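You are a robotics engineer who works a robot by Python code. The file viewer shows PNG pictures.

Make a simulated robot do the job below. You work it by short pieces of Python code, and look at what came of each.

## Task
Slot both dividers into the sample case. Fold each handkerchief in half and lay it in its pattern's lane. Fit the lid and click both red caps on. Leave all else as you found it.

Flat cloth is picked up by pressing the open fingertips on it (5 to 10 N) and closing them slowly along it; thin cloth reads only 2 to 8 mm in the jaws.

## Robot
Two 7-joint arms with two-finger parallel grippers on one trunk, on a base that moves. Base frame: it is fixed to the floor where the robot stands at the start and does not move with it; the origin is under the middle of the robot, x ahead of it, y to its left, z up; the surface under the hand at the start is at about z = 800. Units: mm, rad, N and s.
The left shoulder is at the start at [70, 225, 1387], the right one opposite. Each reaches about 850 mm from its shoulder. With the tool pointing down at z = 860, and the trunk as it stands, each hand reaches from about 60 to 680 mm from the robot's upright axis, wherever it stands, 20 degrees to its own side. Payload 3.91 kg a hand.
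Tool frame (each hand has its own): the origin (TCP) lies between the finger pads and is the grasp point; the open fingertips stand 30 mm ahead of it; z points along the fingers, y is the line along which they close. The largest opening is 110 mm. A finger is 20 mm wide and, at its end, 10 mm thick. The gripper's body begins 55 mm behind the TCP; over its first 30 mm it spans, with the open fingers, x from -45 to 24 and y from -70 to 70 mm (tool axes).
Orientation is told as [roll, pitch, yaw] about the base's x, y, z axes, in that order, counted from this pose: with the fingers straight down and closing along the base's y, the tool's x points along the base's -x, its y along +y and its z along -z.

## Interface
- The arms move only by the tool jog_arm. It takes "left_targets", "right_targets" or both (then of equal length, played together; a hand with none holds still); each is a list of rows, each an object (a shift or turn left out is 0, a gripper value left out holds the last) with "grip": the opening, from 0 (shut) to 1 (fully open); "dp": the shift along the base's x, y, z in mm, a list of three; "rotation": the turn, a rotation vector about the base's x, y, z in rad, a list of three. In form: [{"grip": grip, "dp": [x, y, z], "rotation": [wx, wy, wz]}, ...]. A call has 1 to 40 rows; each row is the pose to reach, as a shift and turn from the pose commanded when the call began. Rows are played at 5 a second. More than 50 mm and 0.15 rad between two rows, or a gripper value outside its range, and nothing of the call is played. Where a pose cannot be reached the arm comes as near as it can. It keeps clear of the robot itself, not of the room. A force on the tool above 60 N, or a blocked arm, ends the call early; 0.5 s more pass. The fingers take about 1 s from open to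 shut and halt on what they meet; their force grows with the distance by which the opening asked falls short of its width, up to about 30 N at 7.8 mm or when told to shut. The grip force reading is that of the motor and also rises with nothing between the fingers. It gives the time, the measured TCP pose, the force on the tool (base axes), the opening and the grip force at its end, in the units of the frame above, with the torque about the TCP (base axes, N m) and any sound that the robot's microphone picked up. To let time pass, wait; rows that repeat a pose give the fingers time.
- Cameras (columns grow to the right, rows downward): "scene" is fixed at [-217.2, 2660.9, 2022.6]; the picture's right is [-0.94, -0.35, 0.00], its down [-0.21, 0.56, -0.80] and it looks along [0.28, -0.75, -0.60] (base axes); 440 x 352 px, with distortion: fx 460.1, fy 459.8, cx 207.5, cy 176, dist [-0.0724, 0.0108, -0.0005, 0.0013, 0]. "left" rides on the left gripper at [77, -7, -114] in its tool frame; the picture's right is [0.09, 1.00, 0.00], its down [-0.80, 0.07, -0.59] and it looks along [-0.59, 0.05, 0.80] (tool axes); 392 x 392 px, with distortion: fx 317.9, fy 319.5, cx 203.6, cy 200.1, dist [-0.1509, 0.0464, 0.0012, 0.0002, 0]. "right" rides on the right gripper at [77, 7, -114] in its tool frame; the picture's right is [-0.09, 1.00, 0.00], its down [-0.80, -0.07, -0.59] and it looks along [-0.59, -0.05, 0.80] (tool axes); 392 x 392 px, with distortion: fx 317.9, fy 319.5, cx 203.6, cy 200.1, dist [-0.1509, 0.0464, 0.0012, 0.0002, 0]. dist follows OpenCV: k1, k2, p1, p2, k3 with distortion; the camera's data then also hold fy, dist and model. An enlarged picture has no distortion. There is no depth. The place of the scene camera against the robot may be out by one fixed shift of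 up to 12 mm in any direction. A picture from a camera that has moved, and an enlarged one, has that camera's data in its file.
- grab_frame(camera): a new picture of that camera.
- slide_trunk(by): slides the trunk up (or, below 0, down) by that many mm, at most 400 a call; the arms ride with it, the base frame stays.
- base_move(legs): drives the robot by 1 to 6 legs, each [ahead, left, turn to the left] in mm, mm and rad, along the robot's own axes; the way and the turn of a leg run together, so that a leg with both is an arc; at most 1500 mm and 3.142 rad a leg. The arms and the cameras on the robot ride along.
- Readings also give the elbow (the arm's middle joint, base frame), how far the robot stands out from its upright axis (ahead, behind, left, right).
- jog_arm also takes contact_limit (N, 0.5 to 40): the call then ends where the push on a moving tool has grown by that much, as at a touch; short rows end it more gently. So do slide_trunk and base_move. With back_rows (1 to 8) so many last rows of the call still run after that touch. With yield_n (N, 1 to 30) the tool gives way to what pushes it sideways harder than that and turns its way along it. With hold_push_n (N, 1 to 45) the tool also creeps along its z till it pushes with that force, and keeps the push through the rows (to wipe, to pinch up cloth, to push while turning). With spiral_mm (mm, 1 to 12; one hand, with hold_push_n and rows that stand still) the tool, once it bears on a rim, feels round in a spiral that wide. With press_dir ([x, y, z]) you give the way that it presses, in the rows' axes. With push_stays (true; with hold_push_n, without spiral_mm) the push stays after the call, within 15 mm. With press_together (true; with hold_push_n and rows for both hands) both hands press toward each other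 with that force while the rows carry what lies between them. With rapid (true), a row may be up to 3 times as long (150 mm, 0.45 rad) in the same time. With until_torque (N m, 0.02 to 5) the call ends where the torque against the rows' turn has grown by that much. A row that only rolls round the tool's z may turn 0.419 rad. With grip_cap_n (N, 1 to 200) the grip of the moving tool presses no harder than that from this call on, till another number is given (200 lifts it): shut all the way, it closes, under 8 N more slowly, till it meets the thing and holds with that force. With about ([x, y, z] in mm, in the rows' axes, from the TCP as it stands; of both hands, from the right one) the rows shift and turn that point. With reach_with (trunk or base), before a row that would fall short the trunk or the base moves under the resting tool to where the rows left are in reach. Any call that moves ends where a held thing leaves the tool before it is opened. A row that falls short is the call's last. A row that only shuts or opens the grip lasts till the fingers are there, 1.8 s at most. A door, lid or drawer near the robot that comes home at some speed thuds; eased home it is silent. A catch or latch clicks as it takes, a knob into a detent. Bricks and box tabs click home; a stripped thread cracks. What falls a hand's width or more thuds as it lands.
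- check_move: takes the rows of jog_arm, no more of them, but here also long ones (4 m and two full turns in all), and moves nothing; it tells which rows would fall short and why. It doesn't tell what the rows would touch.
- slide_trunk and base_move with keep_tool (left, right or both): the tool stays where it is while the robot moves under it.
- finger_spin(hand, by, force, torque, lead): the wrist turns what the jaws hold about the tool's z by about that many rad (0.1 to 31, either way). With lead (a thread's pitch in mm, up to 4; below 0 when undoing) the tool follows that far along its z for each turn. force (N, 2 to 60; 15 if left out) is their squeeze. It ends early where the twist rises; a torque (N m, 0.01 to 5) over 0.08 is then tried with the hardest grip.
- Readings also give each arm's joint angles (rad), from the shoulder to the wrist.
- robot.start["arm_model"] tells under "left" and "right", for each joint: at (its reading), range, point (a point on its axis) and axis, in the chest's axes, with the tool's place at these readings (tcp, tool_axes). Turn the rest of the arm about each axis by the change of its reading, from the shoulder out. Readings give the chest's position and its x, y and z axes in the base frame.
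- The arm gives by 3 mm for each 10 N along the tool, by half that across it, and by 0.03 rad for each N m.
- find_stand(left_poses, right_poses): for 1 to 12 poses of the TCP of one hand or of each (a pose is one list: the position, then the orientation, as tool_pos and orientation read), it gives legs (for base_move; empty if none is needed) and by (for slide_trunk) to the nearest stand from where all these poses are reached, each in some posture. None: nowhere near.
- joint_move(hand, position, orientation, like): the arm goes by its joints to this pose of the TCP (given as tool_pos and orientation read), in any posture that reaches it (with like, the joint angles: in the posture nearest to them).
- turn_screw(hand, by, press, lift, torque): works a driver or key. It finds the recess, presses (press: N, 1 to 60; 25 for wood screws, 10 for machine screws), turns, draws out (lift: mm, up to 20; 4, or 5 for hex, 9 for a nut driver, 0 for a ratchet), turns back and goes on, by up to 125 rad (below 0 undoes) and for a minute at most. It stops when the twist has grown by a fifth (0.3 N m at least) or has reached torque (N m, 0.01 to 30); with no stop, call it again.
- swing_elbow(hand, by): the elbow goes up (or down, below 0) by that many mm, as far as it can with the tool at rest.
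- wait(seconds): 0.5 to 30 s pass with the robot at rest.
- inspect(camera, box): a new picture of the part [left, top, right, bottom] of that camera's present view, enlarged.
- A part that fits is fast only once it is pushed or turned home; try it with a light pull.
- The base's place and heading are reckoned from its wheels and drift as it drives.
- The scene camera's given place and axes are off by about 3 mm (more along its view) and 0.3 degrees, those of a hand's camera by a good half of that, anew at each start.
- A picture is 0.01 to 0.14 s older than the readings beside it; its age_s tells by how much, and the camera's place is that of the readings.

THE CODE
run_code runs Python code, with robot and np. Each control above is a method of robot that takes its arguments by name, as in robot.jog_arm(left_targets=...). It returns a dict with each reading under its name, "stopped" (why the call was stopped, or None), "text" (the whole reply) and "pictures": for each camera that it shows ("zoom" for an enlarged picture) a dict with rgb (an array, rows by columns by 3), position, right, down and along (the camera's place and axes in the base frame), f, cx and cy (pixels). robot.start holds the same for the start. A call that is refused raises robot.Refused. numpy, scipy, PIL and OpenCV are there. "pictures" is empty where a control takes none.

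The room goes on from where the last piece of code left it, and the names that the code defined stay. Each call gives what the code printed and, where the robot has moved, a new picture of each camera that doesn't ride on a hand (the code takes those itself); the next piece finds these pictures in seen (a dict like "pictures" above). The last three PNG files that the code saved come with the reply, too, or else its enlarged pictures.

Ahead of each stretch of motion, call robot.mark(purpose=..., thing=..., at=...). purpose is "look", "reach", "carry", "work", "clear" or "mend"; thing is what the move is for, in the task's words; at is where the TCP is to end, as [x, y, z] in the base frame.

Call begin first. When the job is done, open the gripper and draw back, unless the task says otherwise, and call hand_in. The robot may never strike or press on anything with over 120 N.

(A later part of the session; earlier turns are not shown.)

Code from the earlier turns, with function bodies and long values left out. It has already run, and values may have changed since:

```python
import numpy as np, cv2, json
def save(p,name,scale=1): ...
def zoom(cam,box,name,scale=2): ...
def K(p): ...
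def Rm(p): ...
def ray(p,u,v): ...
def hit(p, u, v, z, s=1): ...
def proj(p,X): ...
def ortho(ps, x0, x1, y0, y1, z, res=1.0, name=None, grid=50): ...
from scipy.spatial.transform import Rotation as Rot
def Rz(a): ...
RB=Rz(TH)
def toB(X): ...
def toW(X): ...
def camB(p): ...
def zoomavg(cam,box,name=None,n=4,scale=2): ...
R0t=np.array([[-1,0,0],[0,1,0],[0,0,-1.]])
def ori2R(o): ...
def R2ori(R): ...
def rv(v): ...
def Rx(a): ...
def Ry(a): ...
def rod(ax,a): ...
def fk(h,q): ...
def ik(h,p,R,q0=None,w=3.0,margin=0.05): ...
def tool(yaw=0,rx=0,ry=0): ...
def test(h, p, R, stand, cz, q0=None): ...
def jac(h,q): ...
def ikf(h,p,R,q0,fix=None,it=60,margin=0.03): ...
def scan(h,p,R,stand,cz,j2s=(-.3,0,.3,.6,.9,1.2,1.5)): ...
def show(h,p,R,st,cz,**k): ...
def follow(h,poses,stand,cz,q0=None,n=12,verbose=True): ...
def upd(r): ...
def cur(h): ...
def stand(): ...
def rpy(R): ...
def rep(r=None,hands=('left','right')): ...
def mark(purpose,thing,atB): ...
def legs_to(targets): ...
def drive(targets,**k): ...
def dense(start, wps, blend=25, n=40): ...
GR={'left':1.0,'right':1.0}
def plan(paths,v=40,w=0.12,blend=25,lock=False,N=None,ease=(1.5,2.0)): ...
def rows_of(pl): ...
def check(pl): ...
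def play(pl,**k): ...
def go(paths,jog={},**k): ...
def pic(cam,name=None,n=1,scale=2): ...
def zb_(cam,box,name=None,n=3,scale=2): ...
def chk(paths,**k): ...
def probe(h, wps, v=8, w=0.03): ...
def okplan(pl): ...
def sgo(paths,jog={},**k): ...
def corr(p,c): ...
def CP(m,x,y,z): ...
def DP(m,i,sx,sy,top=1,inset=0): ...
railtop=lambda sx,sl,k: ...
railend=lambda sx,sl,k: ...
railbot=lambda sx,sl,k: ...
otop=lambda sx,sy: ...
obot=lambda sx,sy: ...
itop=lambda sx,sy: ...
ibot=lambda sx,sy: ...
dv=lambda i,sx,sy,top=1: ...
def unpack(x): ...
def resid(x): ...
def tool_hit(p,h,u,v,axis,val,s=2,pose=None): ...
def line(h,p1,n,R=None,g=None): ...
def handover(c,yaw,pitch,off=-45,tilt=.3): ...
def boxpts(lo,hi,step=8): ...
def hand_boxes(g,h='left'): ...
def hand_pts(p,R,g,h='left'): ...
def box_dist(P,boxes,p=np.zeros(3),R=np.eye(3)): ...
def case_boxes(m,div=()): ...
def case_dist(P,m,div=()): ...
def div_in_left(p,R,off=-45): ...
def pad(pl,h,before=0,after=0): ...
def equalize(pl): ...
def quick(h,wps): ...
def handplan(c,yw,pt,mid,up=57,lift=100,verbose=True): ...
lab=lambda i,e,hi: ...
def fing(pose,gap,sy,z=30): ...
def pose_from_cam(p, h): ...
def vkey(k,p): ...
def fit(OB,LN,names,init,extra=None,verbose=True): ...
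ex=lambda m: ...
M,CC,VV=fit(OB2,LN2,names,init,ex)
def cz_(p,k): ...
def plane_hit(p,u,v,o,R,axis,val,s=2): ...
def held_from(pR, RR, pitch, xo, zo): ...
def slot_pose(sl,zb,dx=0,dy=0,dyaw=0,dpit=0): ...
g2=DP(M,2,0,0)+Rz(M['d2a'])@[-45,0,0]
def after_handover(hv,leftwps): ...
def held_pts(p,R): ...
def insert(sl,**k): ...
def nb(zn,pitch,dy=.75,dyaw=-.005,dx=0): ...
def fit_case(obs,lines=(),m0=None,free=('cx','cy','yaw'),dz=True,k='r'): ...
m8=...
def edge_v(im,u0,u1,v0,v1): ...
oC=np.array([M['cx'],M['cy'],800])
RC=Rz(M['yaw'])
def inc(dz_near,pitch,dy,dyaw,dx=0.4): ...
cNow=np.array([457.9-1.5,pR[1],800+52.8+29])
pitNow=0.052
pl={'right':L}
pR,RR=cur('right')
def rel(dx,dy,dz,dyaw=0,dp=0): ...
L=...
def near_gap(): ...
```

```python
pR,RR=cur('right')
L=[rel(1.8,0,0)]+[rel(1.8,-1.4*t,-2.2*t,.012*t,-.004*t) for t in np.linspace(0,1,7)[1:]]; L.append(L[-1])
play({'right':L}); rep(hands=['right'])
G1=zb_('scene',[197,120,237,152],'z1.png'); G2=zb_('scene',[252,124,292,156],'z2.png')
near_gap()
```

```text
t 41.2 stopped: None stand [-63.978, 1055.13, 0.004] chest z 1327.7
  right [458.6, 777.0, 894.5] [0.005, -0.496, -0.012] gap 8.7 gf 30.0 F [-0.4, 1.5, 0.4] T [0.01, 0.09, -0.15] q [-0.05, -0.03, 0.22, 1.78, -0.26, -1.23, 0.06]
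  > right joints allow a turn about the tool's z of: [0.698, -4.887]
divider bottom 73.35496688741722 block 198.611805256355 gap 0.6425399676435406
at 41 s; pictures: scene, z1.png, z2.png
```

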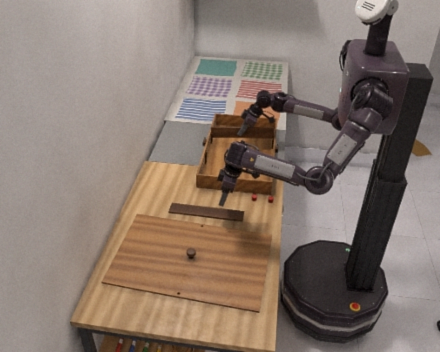

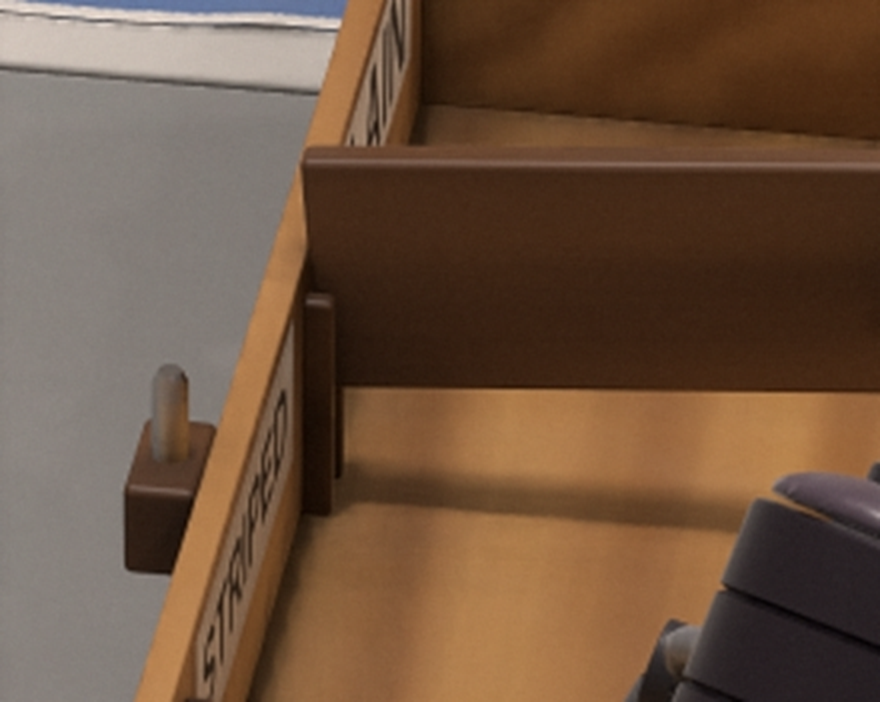

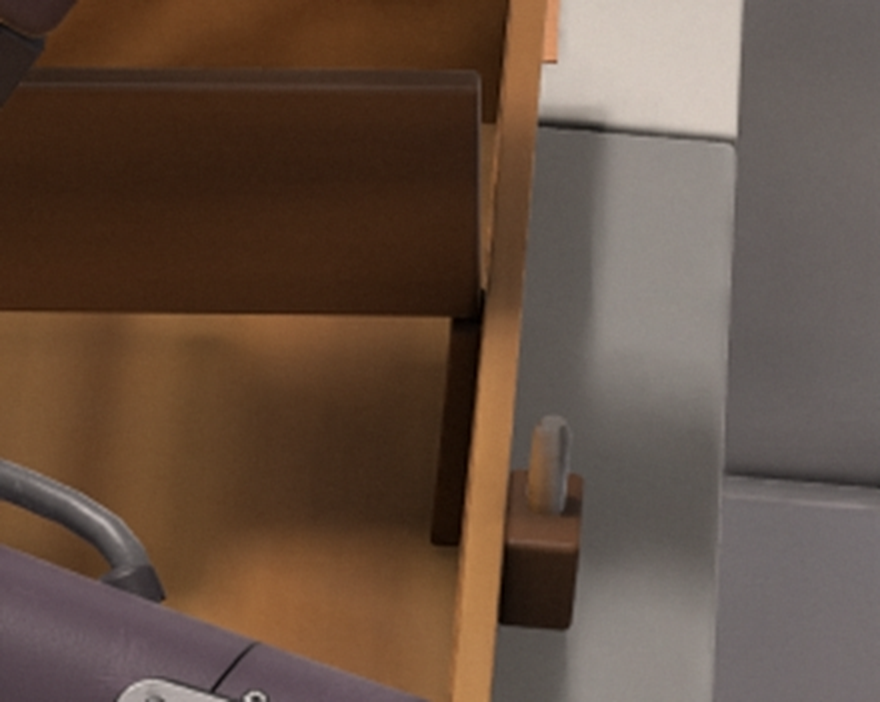

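```python
pR,RR=cur('right')
L=[rel(-.4*t,-1.6*t,-.3*t,.014*t,-.012*t) for t in np.linspace(0,1,7)[1:]]; L.append(L[-1])
play({'right':L}); rep(hands=['right'])
G1=zb_('scene',[197,120,237,152],'z1.png'); G2=zb_('scene',[252,124,292,156],'z2.png')
near_gap()
```

```text
t 42.6 stopped: None stand [-63.978, 1055.13, 0.004] chest z 1327.7
  right [458.3, 775.8, 892.9] [0.004, -0.515, -0.005] gap 8.6 gf 30.5 F [-0.5, 4.7, -1.9] T [-0.21, -0.32, -0.47] q [-0.06, -0.03, 0.22, 1.78, -0.27, -1.2, 0.06]
  > right joints allow a turn about the tool's z of: [0.524, -4.712]
divider bottom 78.9490538573508 block 198.60866277813784 gap -5.187907374180164
at 43 s; pictures: scene, z1.png, z2.png
```

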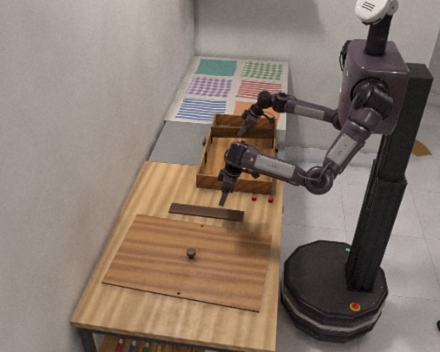

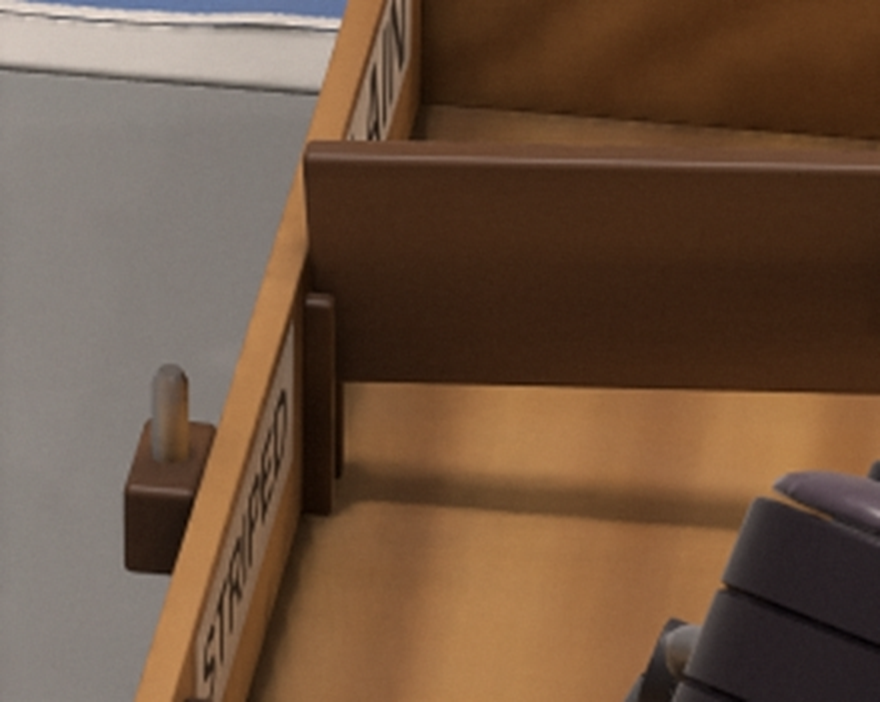

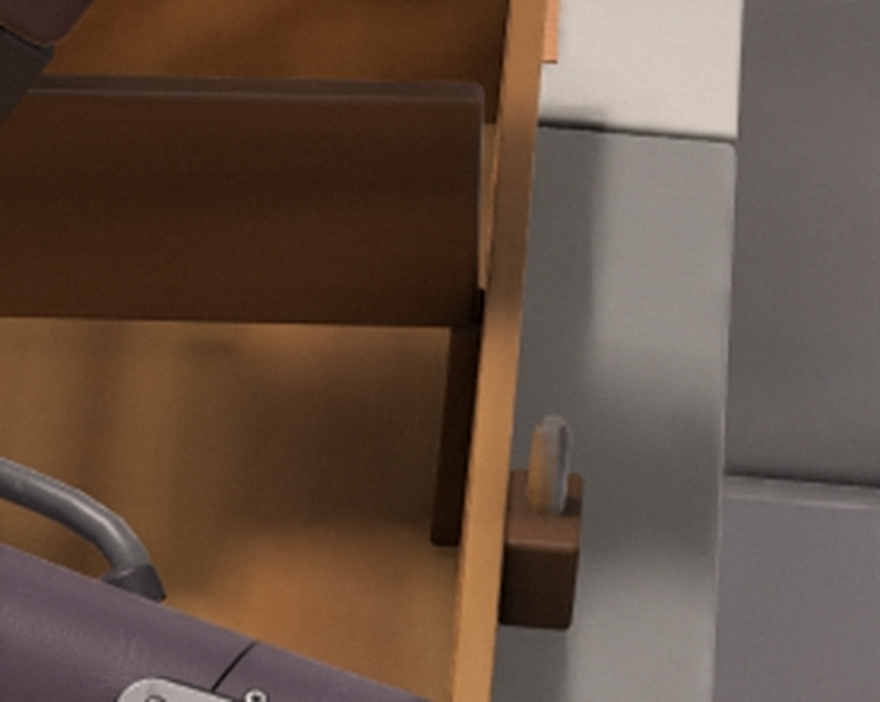

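```python
def div_meas(pb,pt_,yf):
    a=[plane_hit(cz_(G1,'s'),*uv,oC,RC,1,yf) for uv in pb[:1]+pt_[:1]]+[plane_hit(cz_(G2,'s'),*uv,oC,RC,1,yf) for uv in pb[1:]+pt_[1:]]
    pitch=(a[2][2]-a[0][2])/(a[0][0]-a[2][0]); print(np.array(a),pitch); return a,pitch
a,pitNow=div_meas([(345,382),(450,326)],[(305,155),(484,97)],-89+4.5-1.1)
pR,RR=cur('right')
xc=(a[1][0]+a[3][0])/2-29*pitNow; zc=(a[0][2]+a[2][2])/2-.5+29; print('centre',xc,zc)
cNow=np.array([M['cx']+xc,pR[1],800+zc])
def inc2(dz,pitch,dy,dyaw,dx):
    Q=Rz(dyaw)@rv(RR[:,1]*(pitch-pitNow)); return (cNow+[dx,dy,dz]+Q@(pR-cNow),Q@RR,0.)
drop=zc-29-6.2; print(drop)
L=[inc2(-1,pitNow-.008,1.0,-.008,-xc/2),inc2(-3,pitNow-.02,1.8,-.016,-xc),inc2(-7,.03,2.0,-.018,-xc),inc2(-12,.018,2.0,-.018,-xc)]
L+=[inc2(-d,.012,2.0,-.018,-xc) for d in np.r_[np.arange(17,drop-3,5),drop-2,drop,drop+2,drop+4,drop+5.5]]
pl={'right':L}; assert okplan(pl)
print([round(case_dist(hand_pts(x[0],x[1],.08,'right'),M)) for x in L[-3:]])
mark('work','divider',L[-4][0]); play(pl,contact_limit=12); rep(hands=['right'])
G1=zb_('scene',[197,120,237,152],'z1.png'); G2=zb_('scene',[252,124,292,156],'z2.png')
```

```text
[[ 143.76  -85.6    37.84]
 [ 153.    -85.6    95.36]
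 [-144.71  -85.6    58.79]
 [-147.12  -85.6   117.05]] 0.07262352857604756
centre 0.8351273884945032 76.81572154431296
41.61572154431296
[5, 4, 4]
t 45.7 stopped: None stand [-63.978, 1055.13, 0.004] chest z 1327.9
  right [457.1, 776.9, 851.2] [-0.0, -0.585, -0.009] gap 8.6 gf 29.2 F [1.9, 3.0, 6.4] T [-0.31, 0.0, -0.1] q [-0.11, 0.0, 0.18, 1.69, -0.2, -0.99, 0.05]
  > right joints allow a turn about the tool's z of: [0.524, -5.236]
at 46 s; pictures: scene, z1.png, z2.png
```

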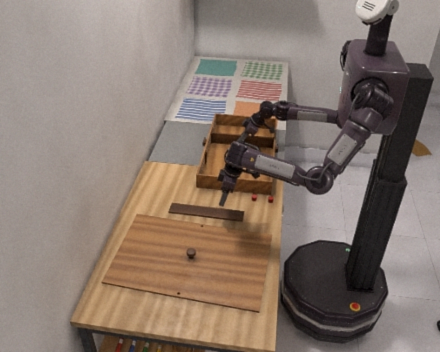

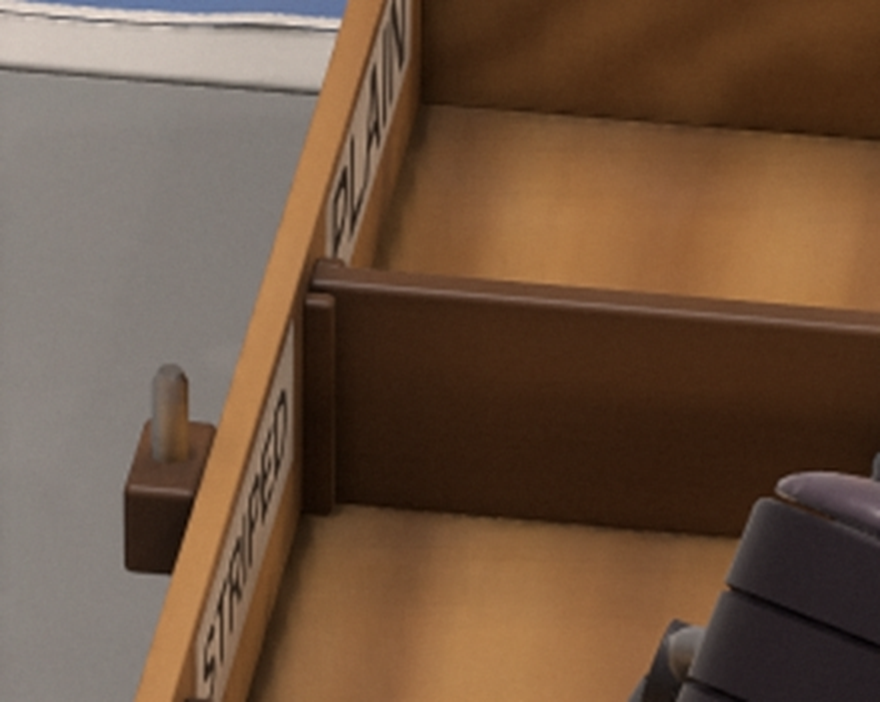

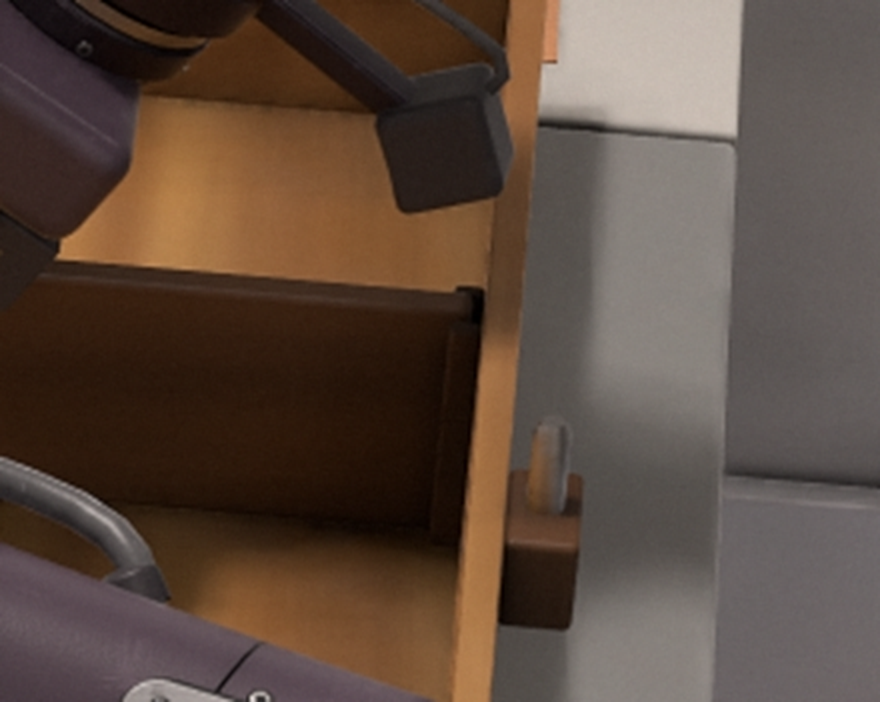

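```python
V9L=pic('left',n=4); v=cz_(V9L,'l')
def edge_pts(p,guess,z,half=8):
    out=[]; g=p['rgb'].astype(float).mean(2)
    for (u,vv) in guess:
        u=int(round(u/2)); vv=int(round(vv/2)); row=g[vv-1:vv+2,u-half//2:u+half//2+1].mean(0); d=np.abs(np.diff(row)); i=np.argmax(d); lo=max(i-1,0); w=d[lo:i+2]; x=u-half//2+.5+(np.arange(lo,lo+len(w))*w).sum()/w.sum()
        out.append(hit(p,x,vv,z))
    return np.array(out)
eA=edge_pts(v,[(331,150),(330,250),(330,350),(330,440)],807.5); eB=edge_pts(v,[(506,130),(484,240),(460,350),(441,440)],807.5)
print(eA,eB)
fa=np.polyfit(eA[:,0],eA[:,1],1); fb=np.polyfit(eB[:,0],eB[:,1],1); print(fa,fb,np.polyval(fb-fa,540),np.polyval((fa+fb)/2,508),g2)
g2=np.array([508,np.polyval((fa+fb)/2,508),0]); a2=(fa[0]+fb[0])/2; print('yaw %.4f'%a2)
pR,RR=cur('right')
WAIT=((445,960,1000),tool(0,0,-.45),.4)
GR['right']=.3
plr=plan({'right':[(pR+[-14,0,60],None,.32),WAIT]},blend=30); GR['right']=0
pll=plan({'left':[((g2[0]-5,g2[1],868),tool(a2,0,-.04),.63),((g2[0],g2[1],831.2),tool(a2),.63)]},v=18,blend=20)
pl=equalize({'right':[(pR+[0,0,1.5],RR,.3)]+plr['right'],'left':[cur('left')+(.63,)]+pll['left']})
print(okplan(pl),len(pl['left']))
```

```text
[[ 487.02 1261.98  807.5 ]
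 [ 529.55 1260.7   807.5 ]
 [ 585.54 1259.07  807.5 ]
 [ 655.25 1257.01  807.5 ]] [[ 475.13 1319.43  807.5 ]
 [ 520.05 1318.25  807.5 ]
 [ 580.37 1316.11  807.5 ]
 [ 649.39 1314.33  807.5 ]]
[  -0.03 1276.36] [  -0.03 1333.66] 57.107005611480744 1289.9132771243083 [ 507.98 1289.58  807.82]
yaw -0.0297
True 10
at 46 s; pictures: scene
```

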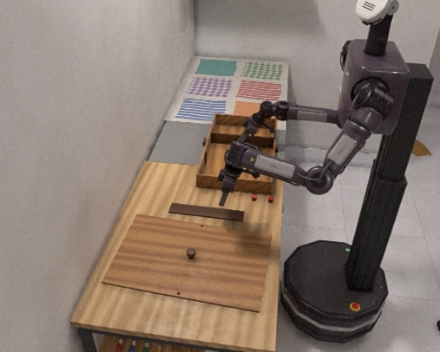

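```python
pl['left'].append(pl['left'][-1]); pl['left'].append((pl['left'][-1][0]-[0,0,.3],pl['left'][-1][1],0.)); equalize(pl)
mark('reach','second divider',(g2[0],g2[1],831)); play(pl); rep()
V10L=pic('left','l.png',3); V10R=pic('right','r.png',3)
```

```text
t 49.1 stopped: None stand [-63.978, 1055.13, 0.004] chest z 1327.7
  left [508.7, 1289.6, 830.3] [0.002, 0.002, -0.035] gap 57.2 gf 29.9 F [0.2, -0.0, 0.2] T [-0.04, 0.01, -0.06] q [0.78, 0.32, -0.56, 0.74, -1.26, -0.94, 1.38]
  right [444.5, 959.9, 994.4] [-0.002, -0.45, 0.0] gap 42.2 gf 0.1 F [-0.4, 1.0, -3.1] T [-0.21, -0.51, -0.06] q [0.15, 0.18, -0.49, 1.95, 0.11, -1.6, 0.41]
  > left joints allow a turn about the tool's z of: [5.411, -4.363]
  > right joints allow a turn about the tool's z of: [3.491, -4.363]
at 49 s; pictures: scene, l.png, r.png
```

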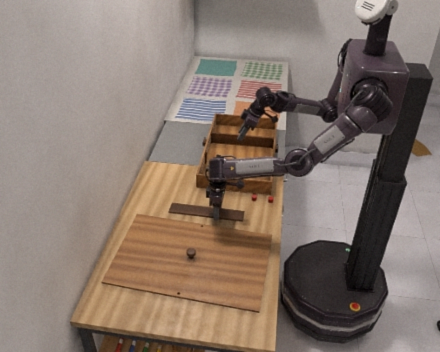

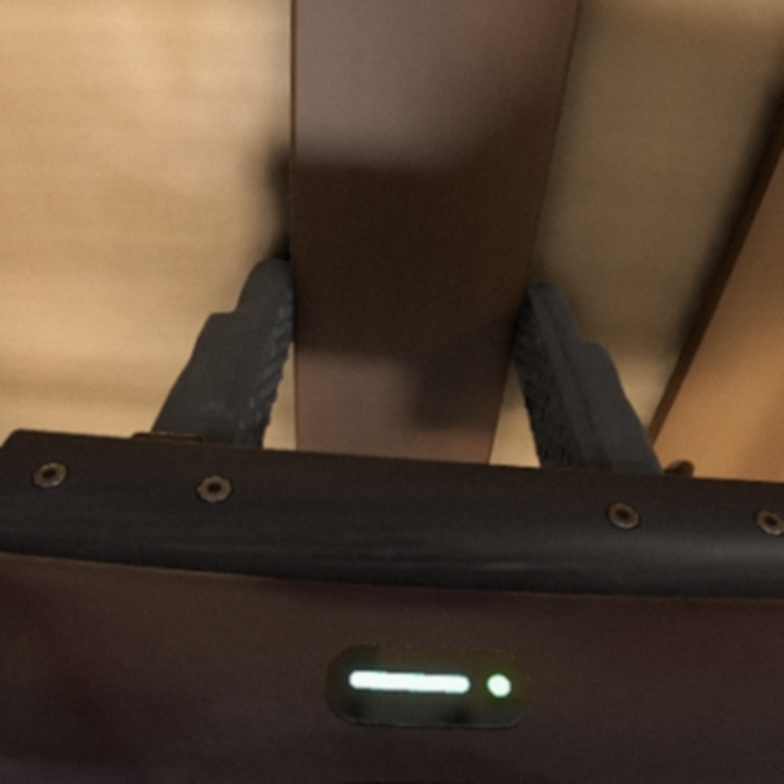

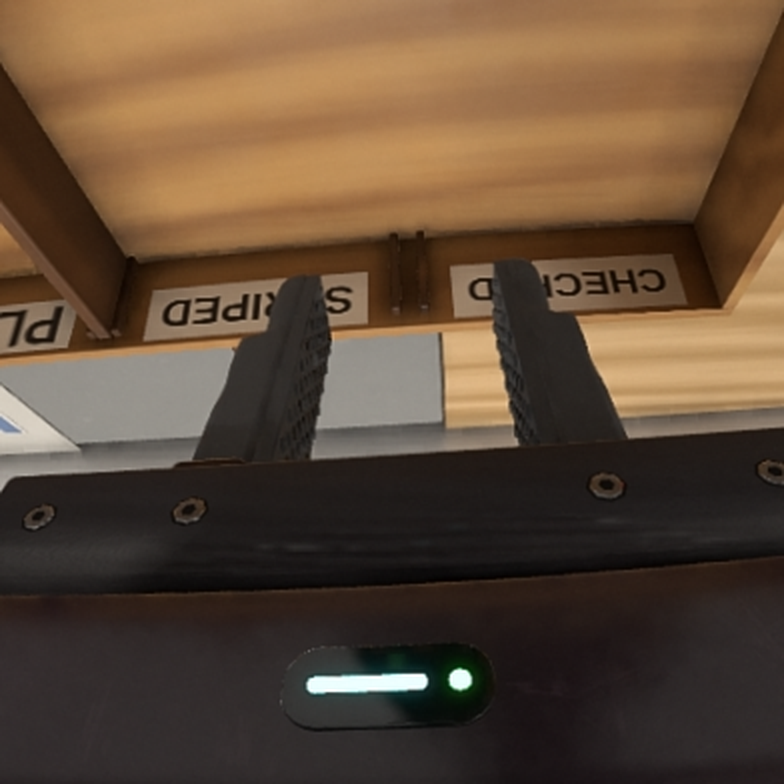

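```python
CMD={}; CN={}
def sync(hs=('left','right')):
    for h in hs: CMD[h]=cur(h); CN[h]=1
def cmd(h): return CMD[h]
def rows_of(pl):
    kw={}
    for h,L in pl.items():
        p0,R0=CMD[h]
        kw[h+'_targets']=[{'grip':float(np.clip(g,0,1)),'dp':[float(x) for x in toW(p-p0)],'rotation':[float(x) for x in RB@Rot.from_matrix(R@R0.T).as_rotvec()]} for p,R,g in L]
    return kw
def play(pl,free=True,**k):
    r=upd(robot.jog_arm(**rows_of(pl),**k))
    for h in pl:
        GR[h]=pl[h][-1][2]
        if r['stopped'] or 'hold_push_n' in k or 'yield_n' in k: sync([h]); continue
        p,R=pl[h][-1][:2]; pm,Rm_=cur(h); e=pm-p; er=Rot.from_matrix(Rm_@R.T).as_rotvec()
        print('   track',h,e.round(1),(er*1000).round())
        if free:
            if np.linalg.norm(e)>3 or np.linalg.norm(er)>.03: sync([h]); continue
            CN[h]=min(CN[h]+1,5); p=p+e/CN[h]; R=rv(er/CN[h])@R
        CMD[h]=(p,R)
    return r
def drive(targets,**k):
    r=upd(robot.base_move(legs=legs_to(targets),**k)); sync(); return r
sync()
I1=zb_('right',[172,105,237,170],'z1.png'); I2=zb_('right',[35,120,100,185],'z2.png'); I3=zb_('right',[315,100,380,165],'z3.png')
def handplan(c,yw,pt,mid,up=57,lift=100):
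    HL,HR,Rh=handover(c,yw,pt); p,R=cur('left')
    pl=plan({'left':[(p+[-8,-5,lift],Rz(rpy(R)[2]+.05)@Ry(-.25)@R0t),mid,HL]},blend=40)
    pl.update(plan({'right':[(HR[0]+Rh@[-15,-35,66],HR[1],.4),(HR[0]+Rh@[-15,0,up],HR[1],.4)]},N=len(pl['left'])+1)); equalize(pl)
    d1=[];d2=[];d3=[];d4=[]
    for a,b in zip(pl['left'],pl['right']):
        D=div_in_left(a[0],a[1]); HLp=hand_pts(a[0],a[1],.53)
        d1.append(min(case_dist(D,M),D[:,2].min()-800)); d2.append(box_dist(D,hand_boxes(b[2],'right'),b[0],b[1])); d3.append(case_dist(HLp,M)); d4.append(box_dist(HLp,hand_boxes(b[2],'right'),b[0],b[1]))
    print(okplan(pl),len(pl['left'])); print('  div-case',np.round(d1)); print('  div-right',np.round(d2)); print('  left-case',np.round(d3)); print('  left-right',np.round(d4))
    return pl,HL,HR,Rh
pl,HL,HR,Rh=handplan((490,1100,982),.3,.3,((490,1245,967),Rz(.25)@Ry(-.4)@Rx(-.6)@R0t))
```

```text
True 19
  div-case [ 9. 35. 62. 72. 76. 78. 73. 64. 59. 55. 45. 31. 25. 31. 42. 59. 67. 67. 67.]
  div-right [301. 281. 258. 238. 221. 202. 183. 162. 142. 122. 102.  82.  64.  48.  33.  23.  18.  21.  22.]
  left-case [ 88. 101. 106. 102. 100. 100. 100. 102. 103. 102.  87.  72.  57.  49.  49.  54.  43.  38.  38.]
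  left-right [202. 184. 167. 160. 158. 152. 145. 137. 127. 111.  91.  70.  51.  34.  19.  13.  17.  18.  18.]
at 49 s; pictures: scene, z1.png, z2.png, z3.png
```

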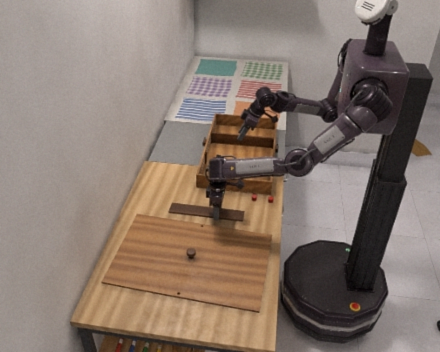

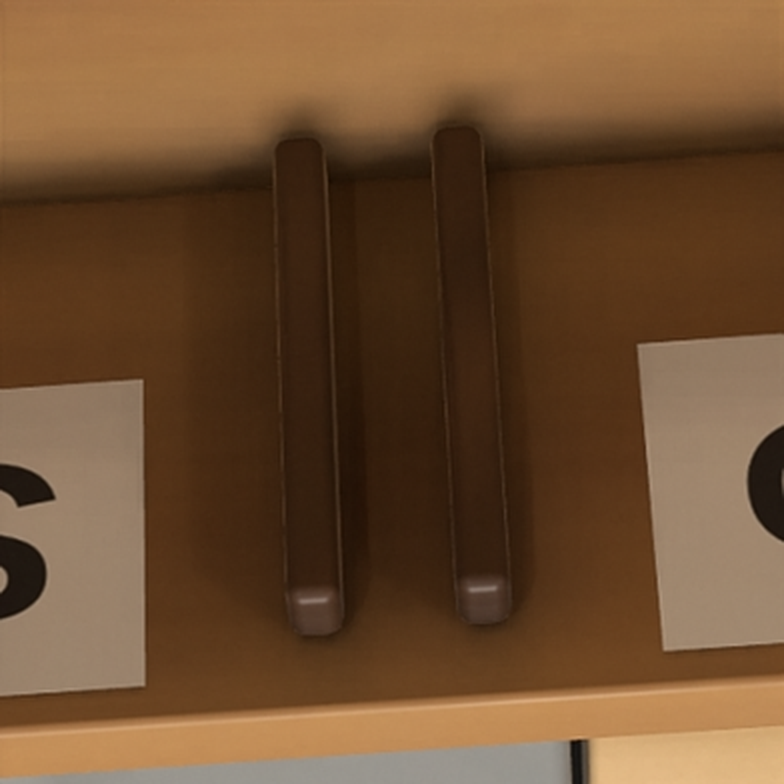

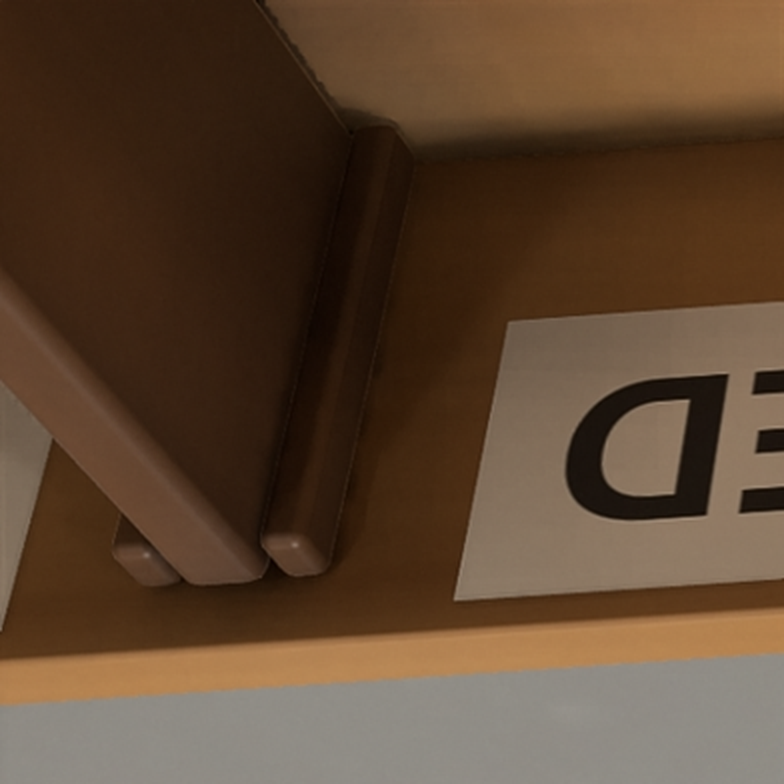

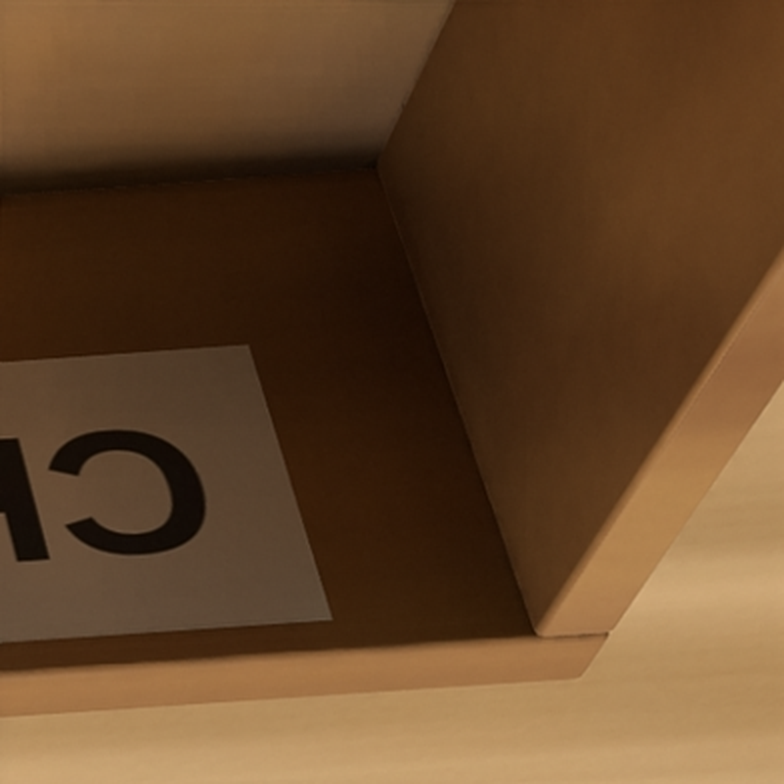

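```python
m9,v9=fit_case([(I1,143,380,lab(0,1,0),1.5),(I1,145,686,lab(0,1,1),1.5),(I1,638,345,lab(1,-1,0),1.5),(I1,664,650,lab(1,-1,1),1.5),
 (I1,315,610,railtop(1,1,-1),3),(I1,483,600,railtop(1,1,1),3),(I2,509,322,lab(0,-1,0),1.5),(I2,454,601,lab(0,-1,1),1.5),(I3,248,345,lab(1,1,0),1.5),(I3,332,620,lab(1,1,1),1.5),(I3,537,634,itop(1,1),3)])
HRp=HR[0]+Rh@[0.5,0.3,0]
n=len(pl['right'])
pl['right']=pl['right'][:-1]+[(HR[0]+Rh@[-15*t,0.3,57*t],HR[1],.22+.18*t) for t in (.85,.5,.2,0.03)]+[(HRp,HR[1],.2),(HRp,HR[1],0.)]
equalize(pl); assert okplan(pl)
mark('carry','second divider',HL[0]); play(pl,free=False); rep()
F1=zb_('scene',[186,128,270,170],'z3.png'); V11R=pic('right','r.png',3)
```

```text
{'cx': np.float64(456.5997), 'cy': np.float64(865.6973), 'yaw': np.float64(-0.0125)} view [-0.   -0.06  0.03] [0.6 0.  0.1] res [-0.3 -0.3 -0.1 -0.1 -0.  -0.6  0.1  0.4  0.1  0.6  0.1  0.1  0.  -0.2  0.2  0.3  0.  -0.1  0.1 -0.4 -0.4  1.1]
   track left [ 0.2 -0.1  0.5] [-2.  3.  2.]
   track right [ 0.5  0.6 -0.3] [-0.  1.  0.]
t 55.4 stopped: None stand [-63.978, 1055.13, 0.004] chest z 1328.2
  left [441.3, 1112.7, 969.2] [-1.572, -0.297, 0.302] gap 57.2 gf 30.0 F [-1.5, 1.3, -2.2] T [-0.25, 0.03, 0.08] q [0.2, 0.35, -0.22, 1.3, -1.13, 0.41, 1.32]
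  right [486.1, 1099.5, 998.1] [0.0, -0.599, 0.3] gap 8.5 gf 30.0 F [-0.6, -0.4, -4.5] T [-0.22, -0.71, -0.23] q [0.34, 0.02, -0.7, 1.67, 0.05, -1.37, 0.38]
  > left joints allow a turn about the tool's z of: [5.76, -1.745]
  > right joints allow a turn about the tool's z of: [1.222, -6.109]
at 55 s; pictures: scene, z3.png, r.png
```

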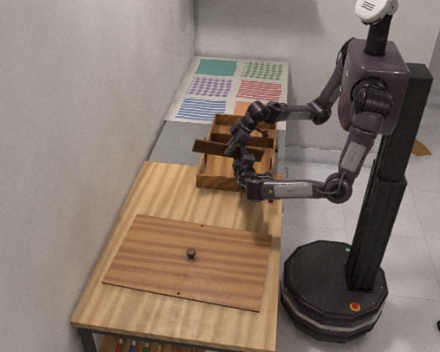

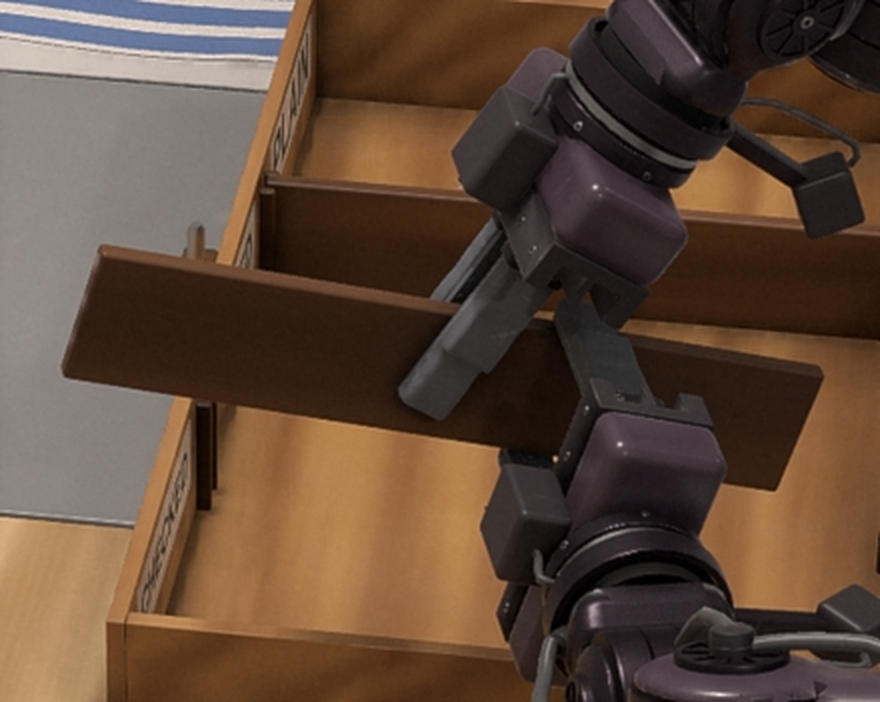

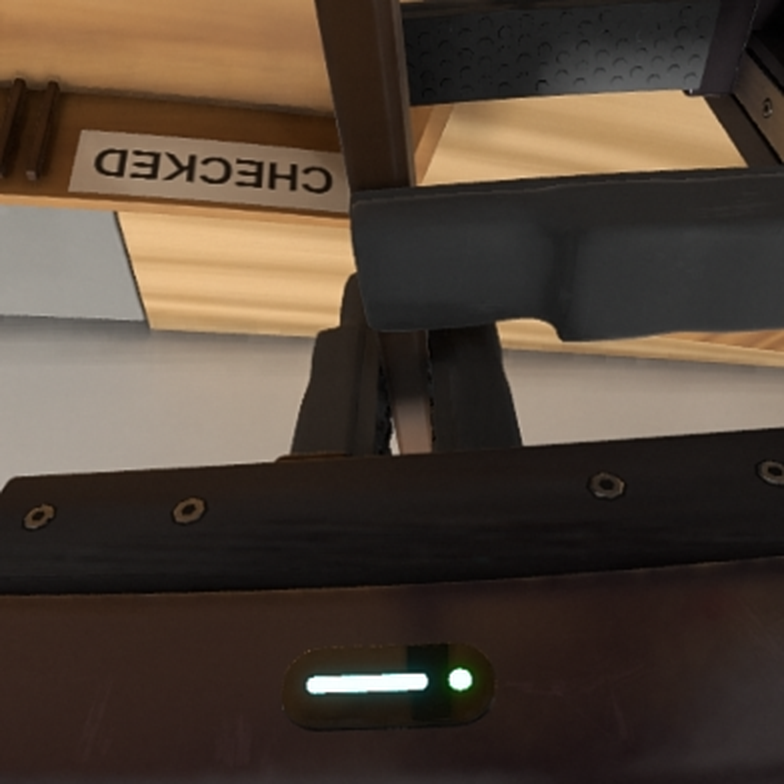

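```python
for k_ in ('cx','cy','yaw'): M[k_]=m9[k_]
M['yaw']=-0.012; oC=np.array([M['cx'],M['cy'],800]); RC=Rz(M['yaw'])
pR,RR=cur('right'); R0d=RR@(Ry(-.3)@R0t).T
a=np.array([plane_hit(cz_(F1,'s'),u,v,pR,R0d,1,3.5) for u,v in ((101,251),(61,377),(824,375),(777,491))]); print(a)
dp=-((a[0,2]+a[1,2])-(a[2,2]+a[3,2]))/2/301; print('extra pitch',dp,a.mean(0))
inR=(Ry(-(.3+dp))@R0t).T; cc_=a.mean(0)+[-.6,0,0]; cc_[1]=0; inP=RR.T@(R0d@cc_); print(inP)
def slot_pose(sl,zb,dx=0,dy=0,dyaw=0,dpit=0,roll=0):
    Rw=Rz(M['yaw']+dyaw)@Ry(dpit)@Rx(roll); b=CP(M,dx,sl*88.85+dy,0); b[2]=zb; c=b+Rw@[0,0,29]
    R=Rw@inR.T; return c-R@inP,R
hv=slot_pose(1,874,dy=1.2,roll=.07); print(hv[0],rpy(hv[1]))
pL,RL=cur('left')
GR['left']=.63
pl=plan({'left':[(pL-45*RL[:,2]+[0,0,3],RL),((470,1270,965),Rz(.3)@Ry(-.45)@Rx(-.6)@R0t),((470,1340,935),tool(.2,0,-.35),.45)]},blend=30)
pl.update(plan({'right':[(pR+[-8,-50,-8],None),(hv[0]+[0,0,30],hv[1]),hv]},blend=[30,22],v=26,w=.08))
GR['left']=0.
pl['left']=[(pL,RL,.63)]+pl['left']; pl['right']=[CMD['right']+(0.,)]*3+pl['right']; equalize(pl)
print(okplan(pl),len(pl['left']))
print(np.round([case_dist(held_pts(*x[:2]),M,(-1,)) for x in pl['right']]))
print(np.round([box_dist(held_pts(*b[:2]),hand_boxes(a[2]),a[0],a[1]) for a,b in zip(pl['left'],pl['right'])]))
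```

```text
[[ 148.9     3.5    10.68]
 [ 148.22    3.5   -47.42]
 [-151.89    3.5    13.83]
 [-153.32    3.5   -42.91]]
extra pitch 0.012723463340359838 [ -2.02   3.5  -16.45]
[ 7.37  0.   14.94]
[460.05 952.53 919.37] [ 0.07 -0.31 -0.03]
True 17
[65. 65. 65. 64. 59. 53. 47. 42. 38. 36. 35. 28. 11.  5.  5.  5.  5.]
[  6.   8.  39.  52.  77. 104. 127. 153. 181. 210. 240. 269. 289. 299. 304. 307. 308.]
at 55 s; pictures: scene
```

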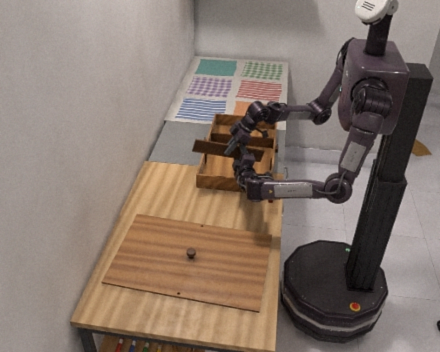

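```python
hv=slot_pose(1,874,dy=1.4,roll=.1)
GR['left']=.63
pl=plan({'left':[(pL-45*RL[:,2]+[0,0,3],RL),((470,1270,965),Rz(.3)@Ry(-.45)@Rx(-.6)@R0t),((470,1340,935),tool(.2,0,-.35),.45)]},blend=30)
pl.update(plan({'right':[(pR+[-8,-50,-8],None),(hv[0]+[0,0,30],hv[1]),hv]},blend=[30,22],v=26,w=.08))
GR['left']=0.
pl['left']=[(pL,RL,.63)]+pl['left']; pl['right']=[CMD['right']+(0.,)]*3+pl['right']; equalize(pl); assert okplan(pl)
mark('carry','second divider',hv[0]); play(pl); rep()
G1=zb_('scene',[191,134,231,166],'z1.png'); G2=zb_('scene',[250,140,290,172],'z2.png'); V12R=pic('right','r.png',3)
```

```text
track left [-0.6 -0.3  0.6] [-2. -3. -2.]
   track right [-0.4  0.6 -0.1] [5. 4. 3.]
t 59.2 stopped: None stand [-63.978, 1055.13, 0.004] chest z 1328.2
  left [469.4, 1339.7, 935.6] [-0.003, -0.352, 0.199] gap 50.2 gf 0.1 F [-1.0, -1.6, 0.2] T [0.24, -0.26, 0.11] q [0.44, 0.67, -0.39, 1.6, -1.38, -0.96, 1.93]
  right [459.7, 952.0, 919.2] [0.11, -0.307, -0.043] gap 8.5 gf 29.8 F [-0.7, -0.1, -2.9] T [-0.01, -0.24, 0.16] q [0.09, -0.04, -0.24, 1.72, -0.01, -1.49, 0.28]
  > left joints allow a turn about the tool's z of: [5.411, -4.189]
  > right joints allow a turn about the tool's z of: [1.92, -5.934]
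at 59 s; pictures: scene, z1.png, z2.png, r.png
```

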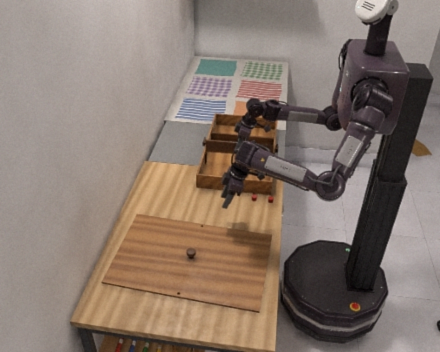

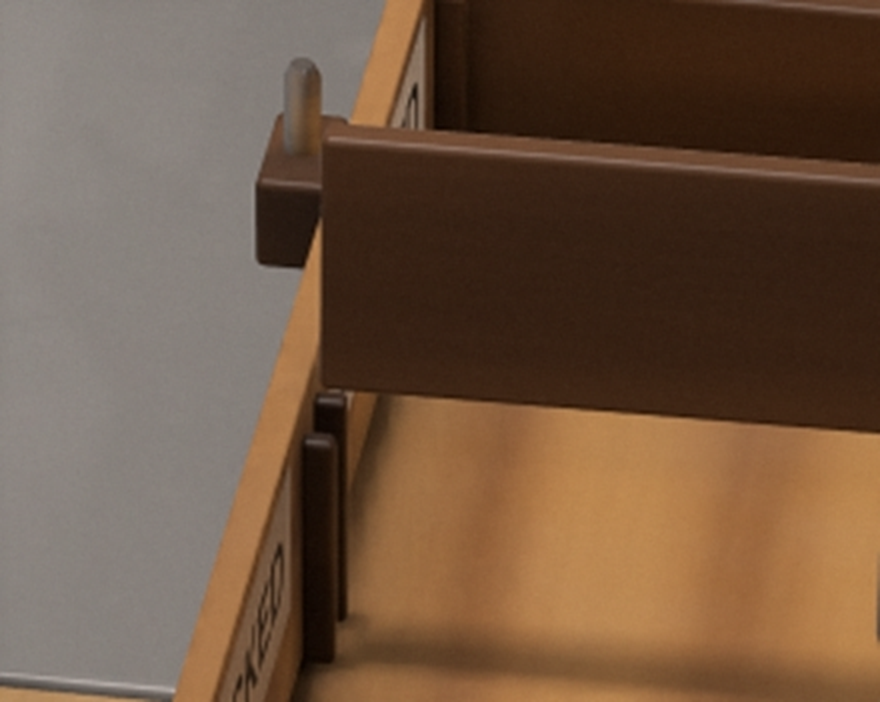

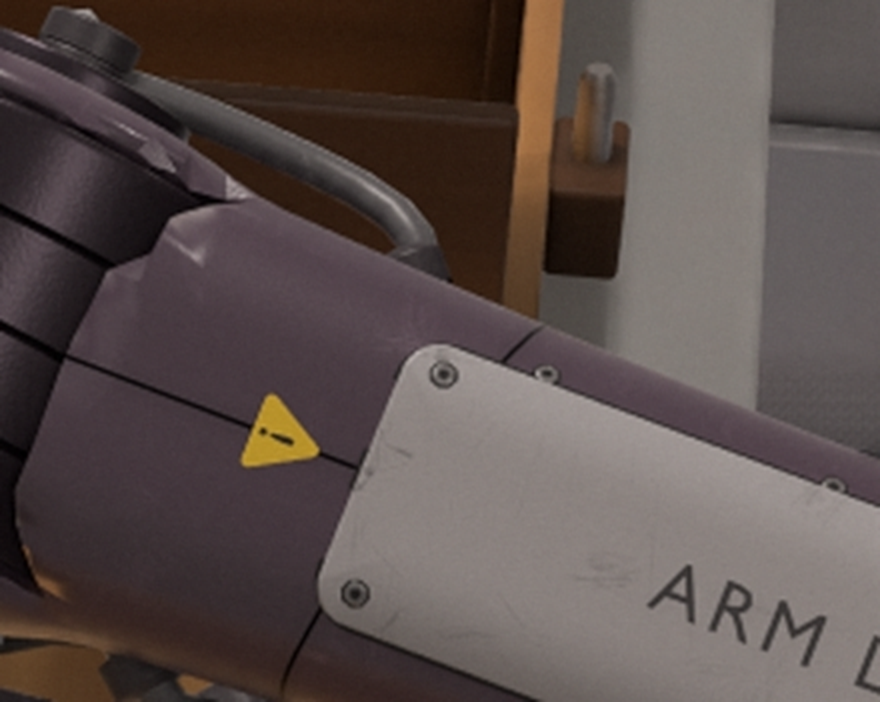

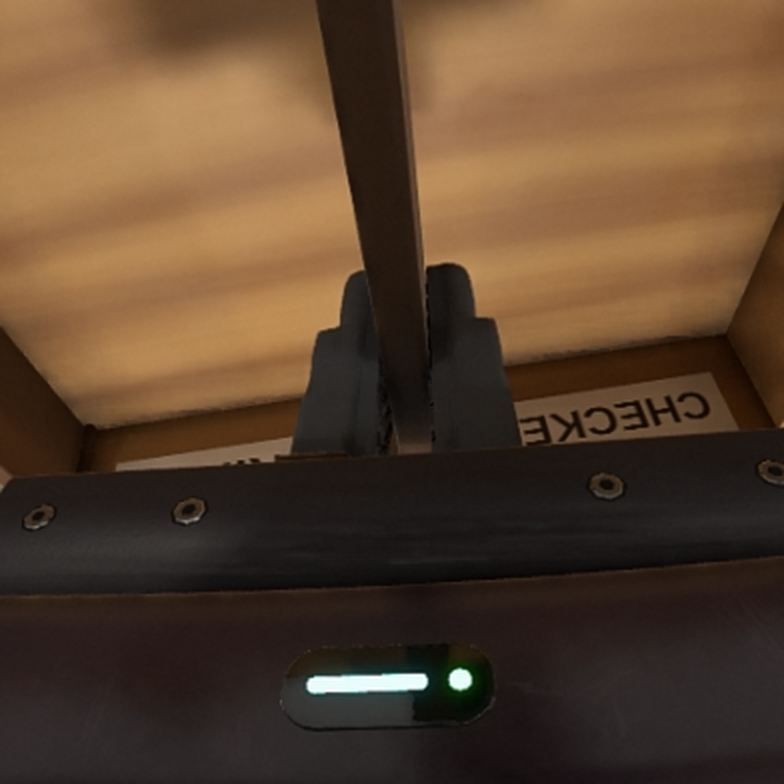

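```python
pR,RR=cur('right'); c=pR+RR@inP; Rw=RR@inR
print('expected',[(RC.T@(c+Rw@[sx*150.3,4.5,sz*29]-oC)) for sx,sz in ((1,-1),(1,1),(-1,1),(-1,-1))])
for P_,uv in ((G1,(321,387)),(G1,(879,432)),(G1,(323,137)),(G2,(518,115))):
    q=plane_hit(cz_(P_,'s'),*uv,c,Rw,1,3.5); print(q,RC.T@(c+Rw@q-oC))
print('rails',plane_hit(cz_(G1,'s'),331,397,oC,RC,2,M['zr']),plane_hit(cz_(G1,'s'),320,439,oC,RC,2,M['zr']))
print('near wall',plane_hit(cz_(G2,'s'),556,50,oC,RC,2,69.5),plane_hit(cz_(G2,'s'),541,300,oC,RC,2,69.5))
```

```text
expected [array([149.73,  96.05,  73.85]), array([149.98,  89.99, 131.53]), array([-150.62,   89.03,  132.72]), array([-150.86,   95.1 ,   75.04])]
[149.63   3.5  -29.65] [149.06  95.13  73.11]
[ 33.84   3.5  -29.14] [33.28 94.7  74.07]
[149.79   3.5   27.72] [149.47  89.12 130.15]
[-151.02    3.5    30.18] [-151.33   87.91  133.8 ]
rails [149.37  80.75  61.12] [149.07  96.53  61.12]
near wall [-158.98  -39.78   69.5 ] [-160.06   56.61   69.5 ]
at 59 s; pictures: none, as the robot has not moved
```

```python
inP=inP+inR@[-.6,0,-.1]; inR=inR@Ry(.007)
seq=[(869,1.4,.1),(864,1.4,.1),(861,1.2,.1),(859.7,.6,.1),(859.2,-.3,.1),(858.9,-1.2,.1),(858.5,-2.0,.09),(857.5,-2.0,.06),(855.5,-1.0,.03),(852,-.2,.005),(852,-.2,.005)]
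pl={'right':[slot_pose(1,zb,dy=dy,roll=ro,dx=.3)+(0.,) for zb,dy,ro in seq]}; assert okplan(pl)
mark('work','second divider',slot_pose(1,806.3)[0]); play(pl,free=False,contact_limit=14); rep(hands=['right'])
G1=zb_('scene',[191,134,231,166],'z1.png'); G2=zb_('scene',[250,140,290,172],'z2.png')
```

```text
track right [0.2 0.3 0.4] [ 2.  1. -1.]
t 61.8 stopped: None stand [-63.998, 1055.032, 0.004] chest z 1328.2
  right [461.1, 954.4, 898.0] [0.007, -0.319, -0.016] gap 8.5 gf 30.0 F [-1.4, -2.3, -4.9] T [0.17, -0.59, 0.21] q [0.14, 0.07, -0.39, 1.65, 0.06, -1.45, 0.36]
  > right joints allow a turn about the tool's z of: [2.094, -5.934]
at 62 s; pictures: scene, z1.png, z2.png
```

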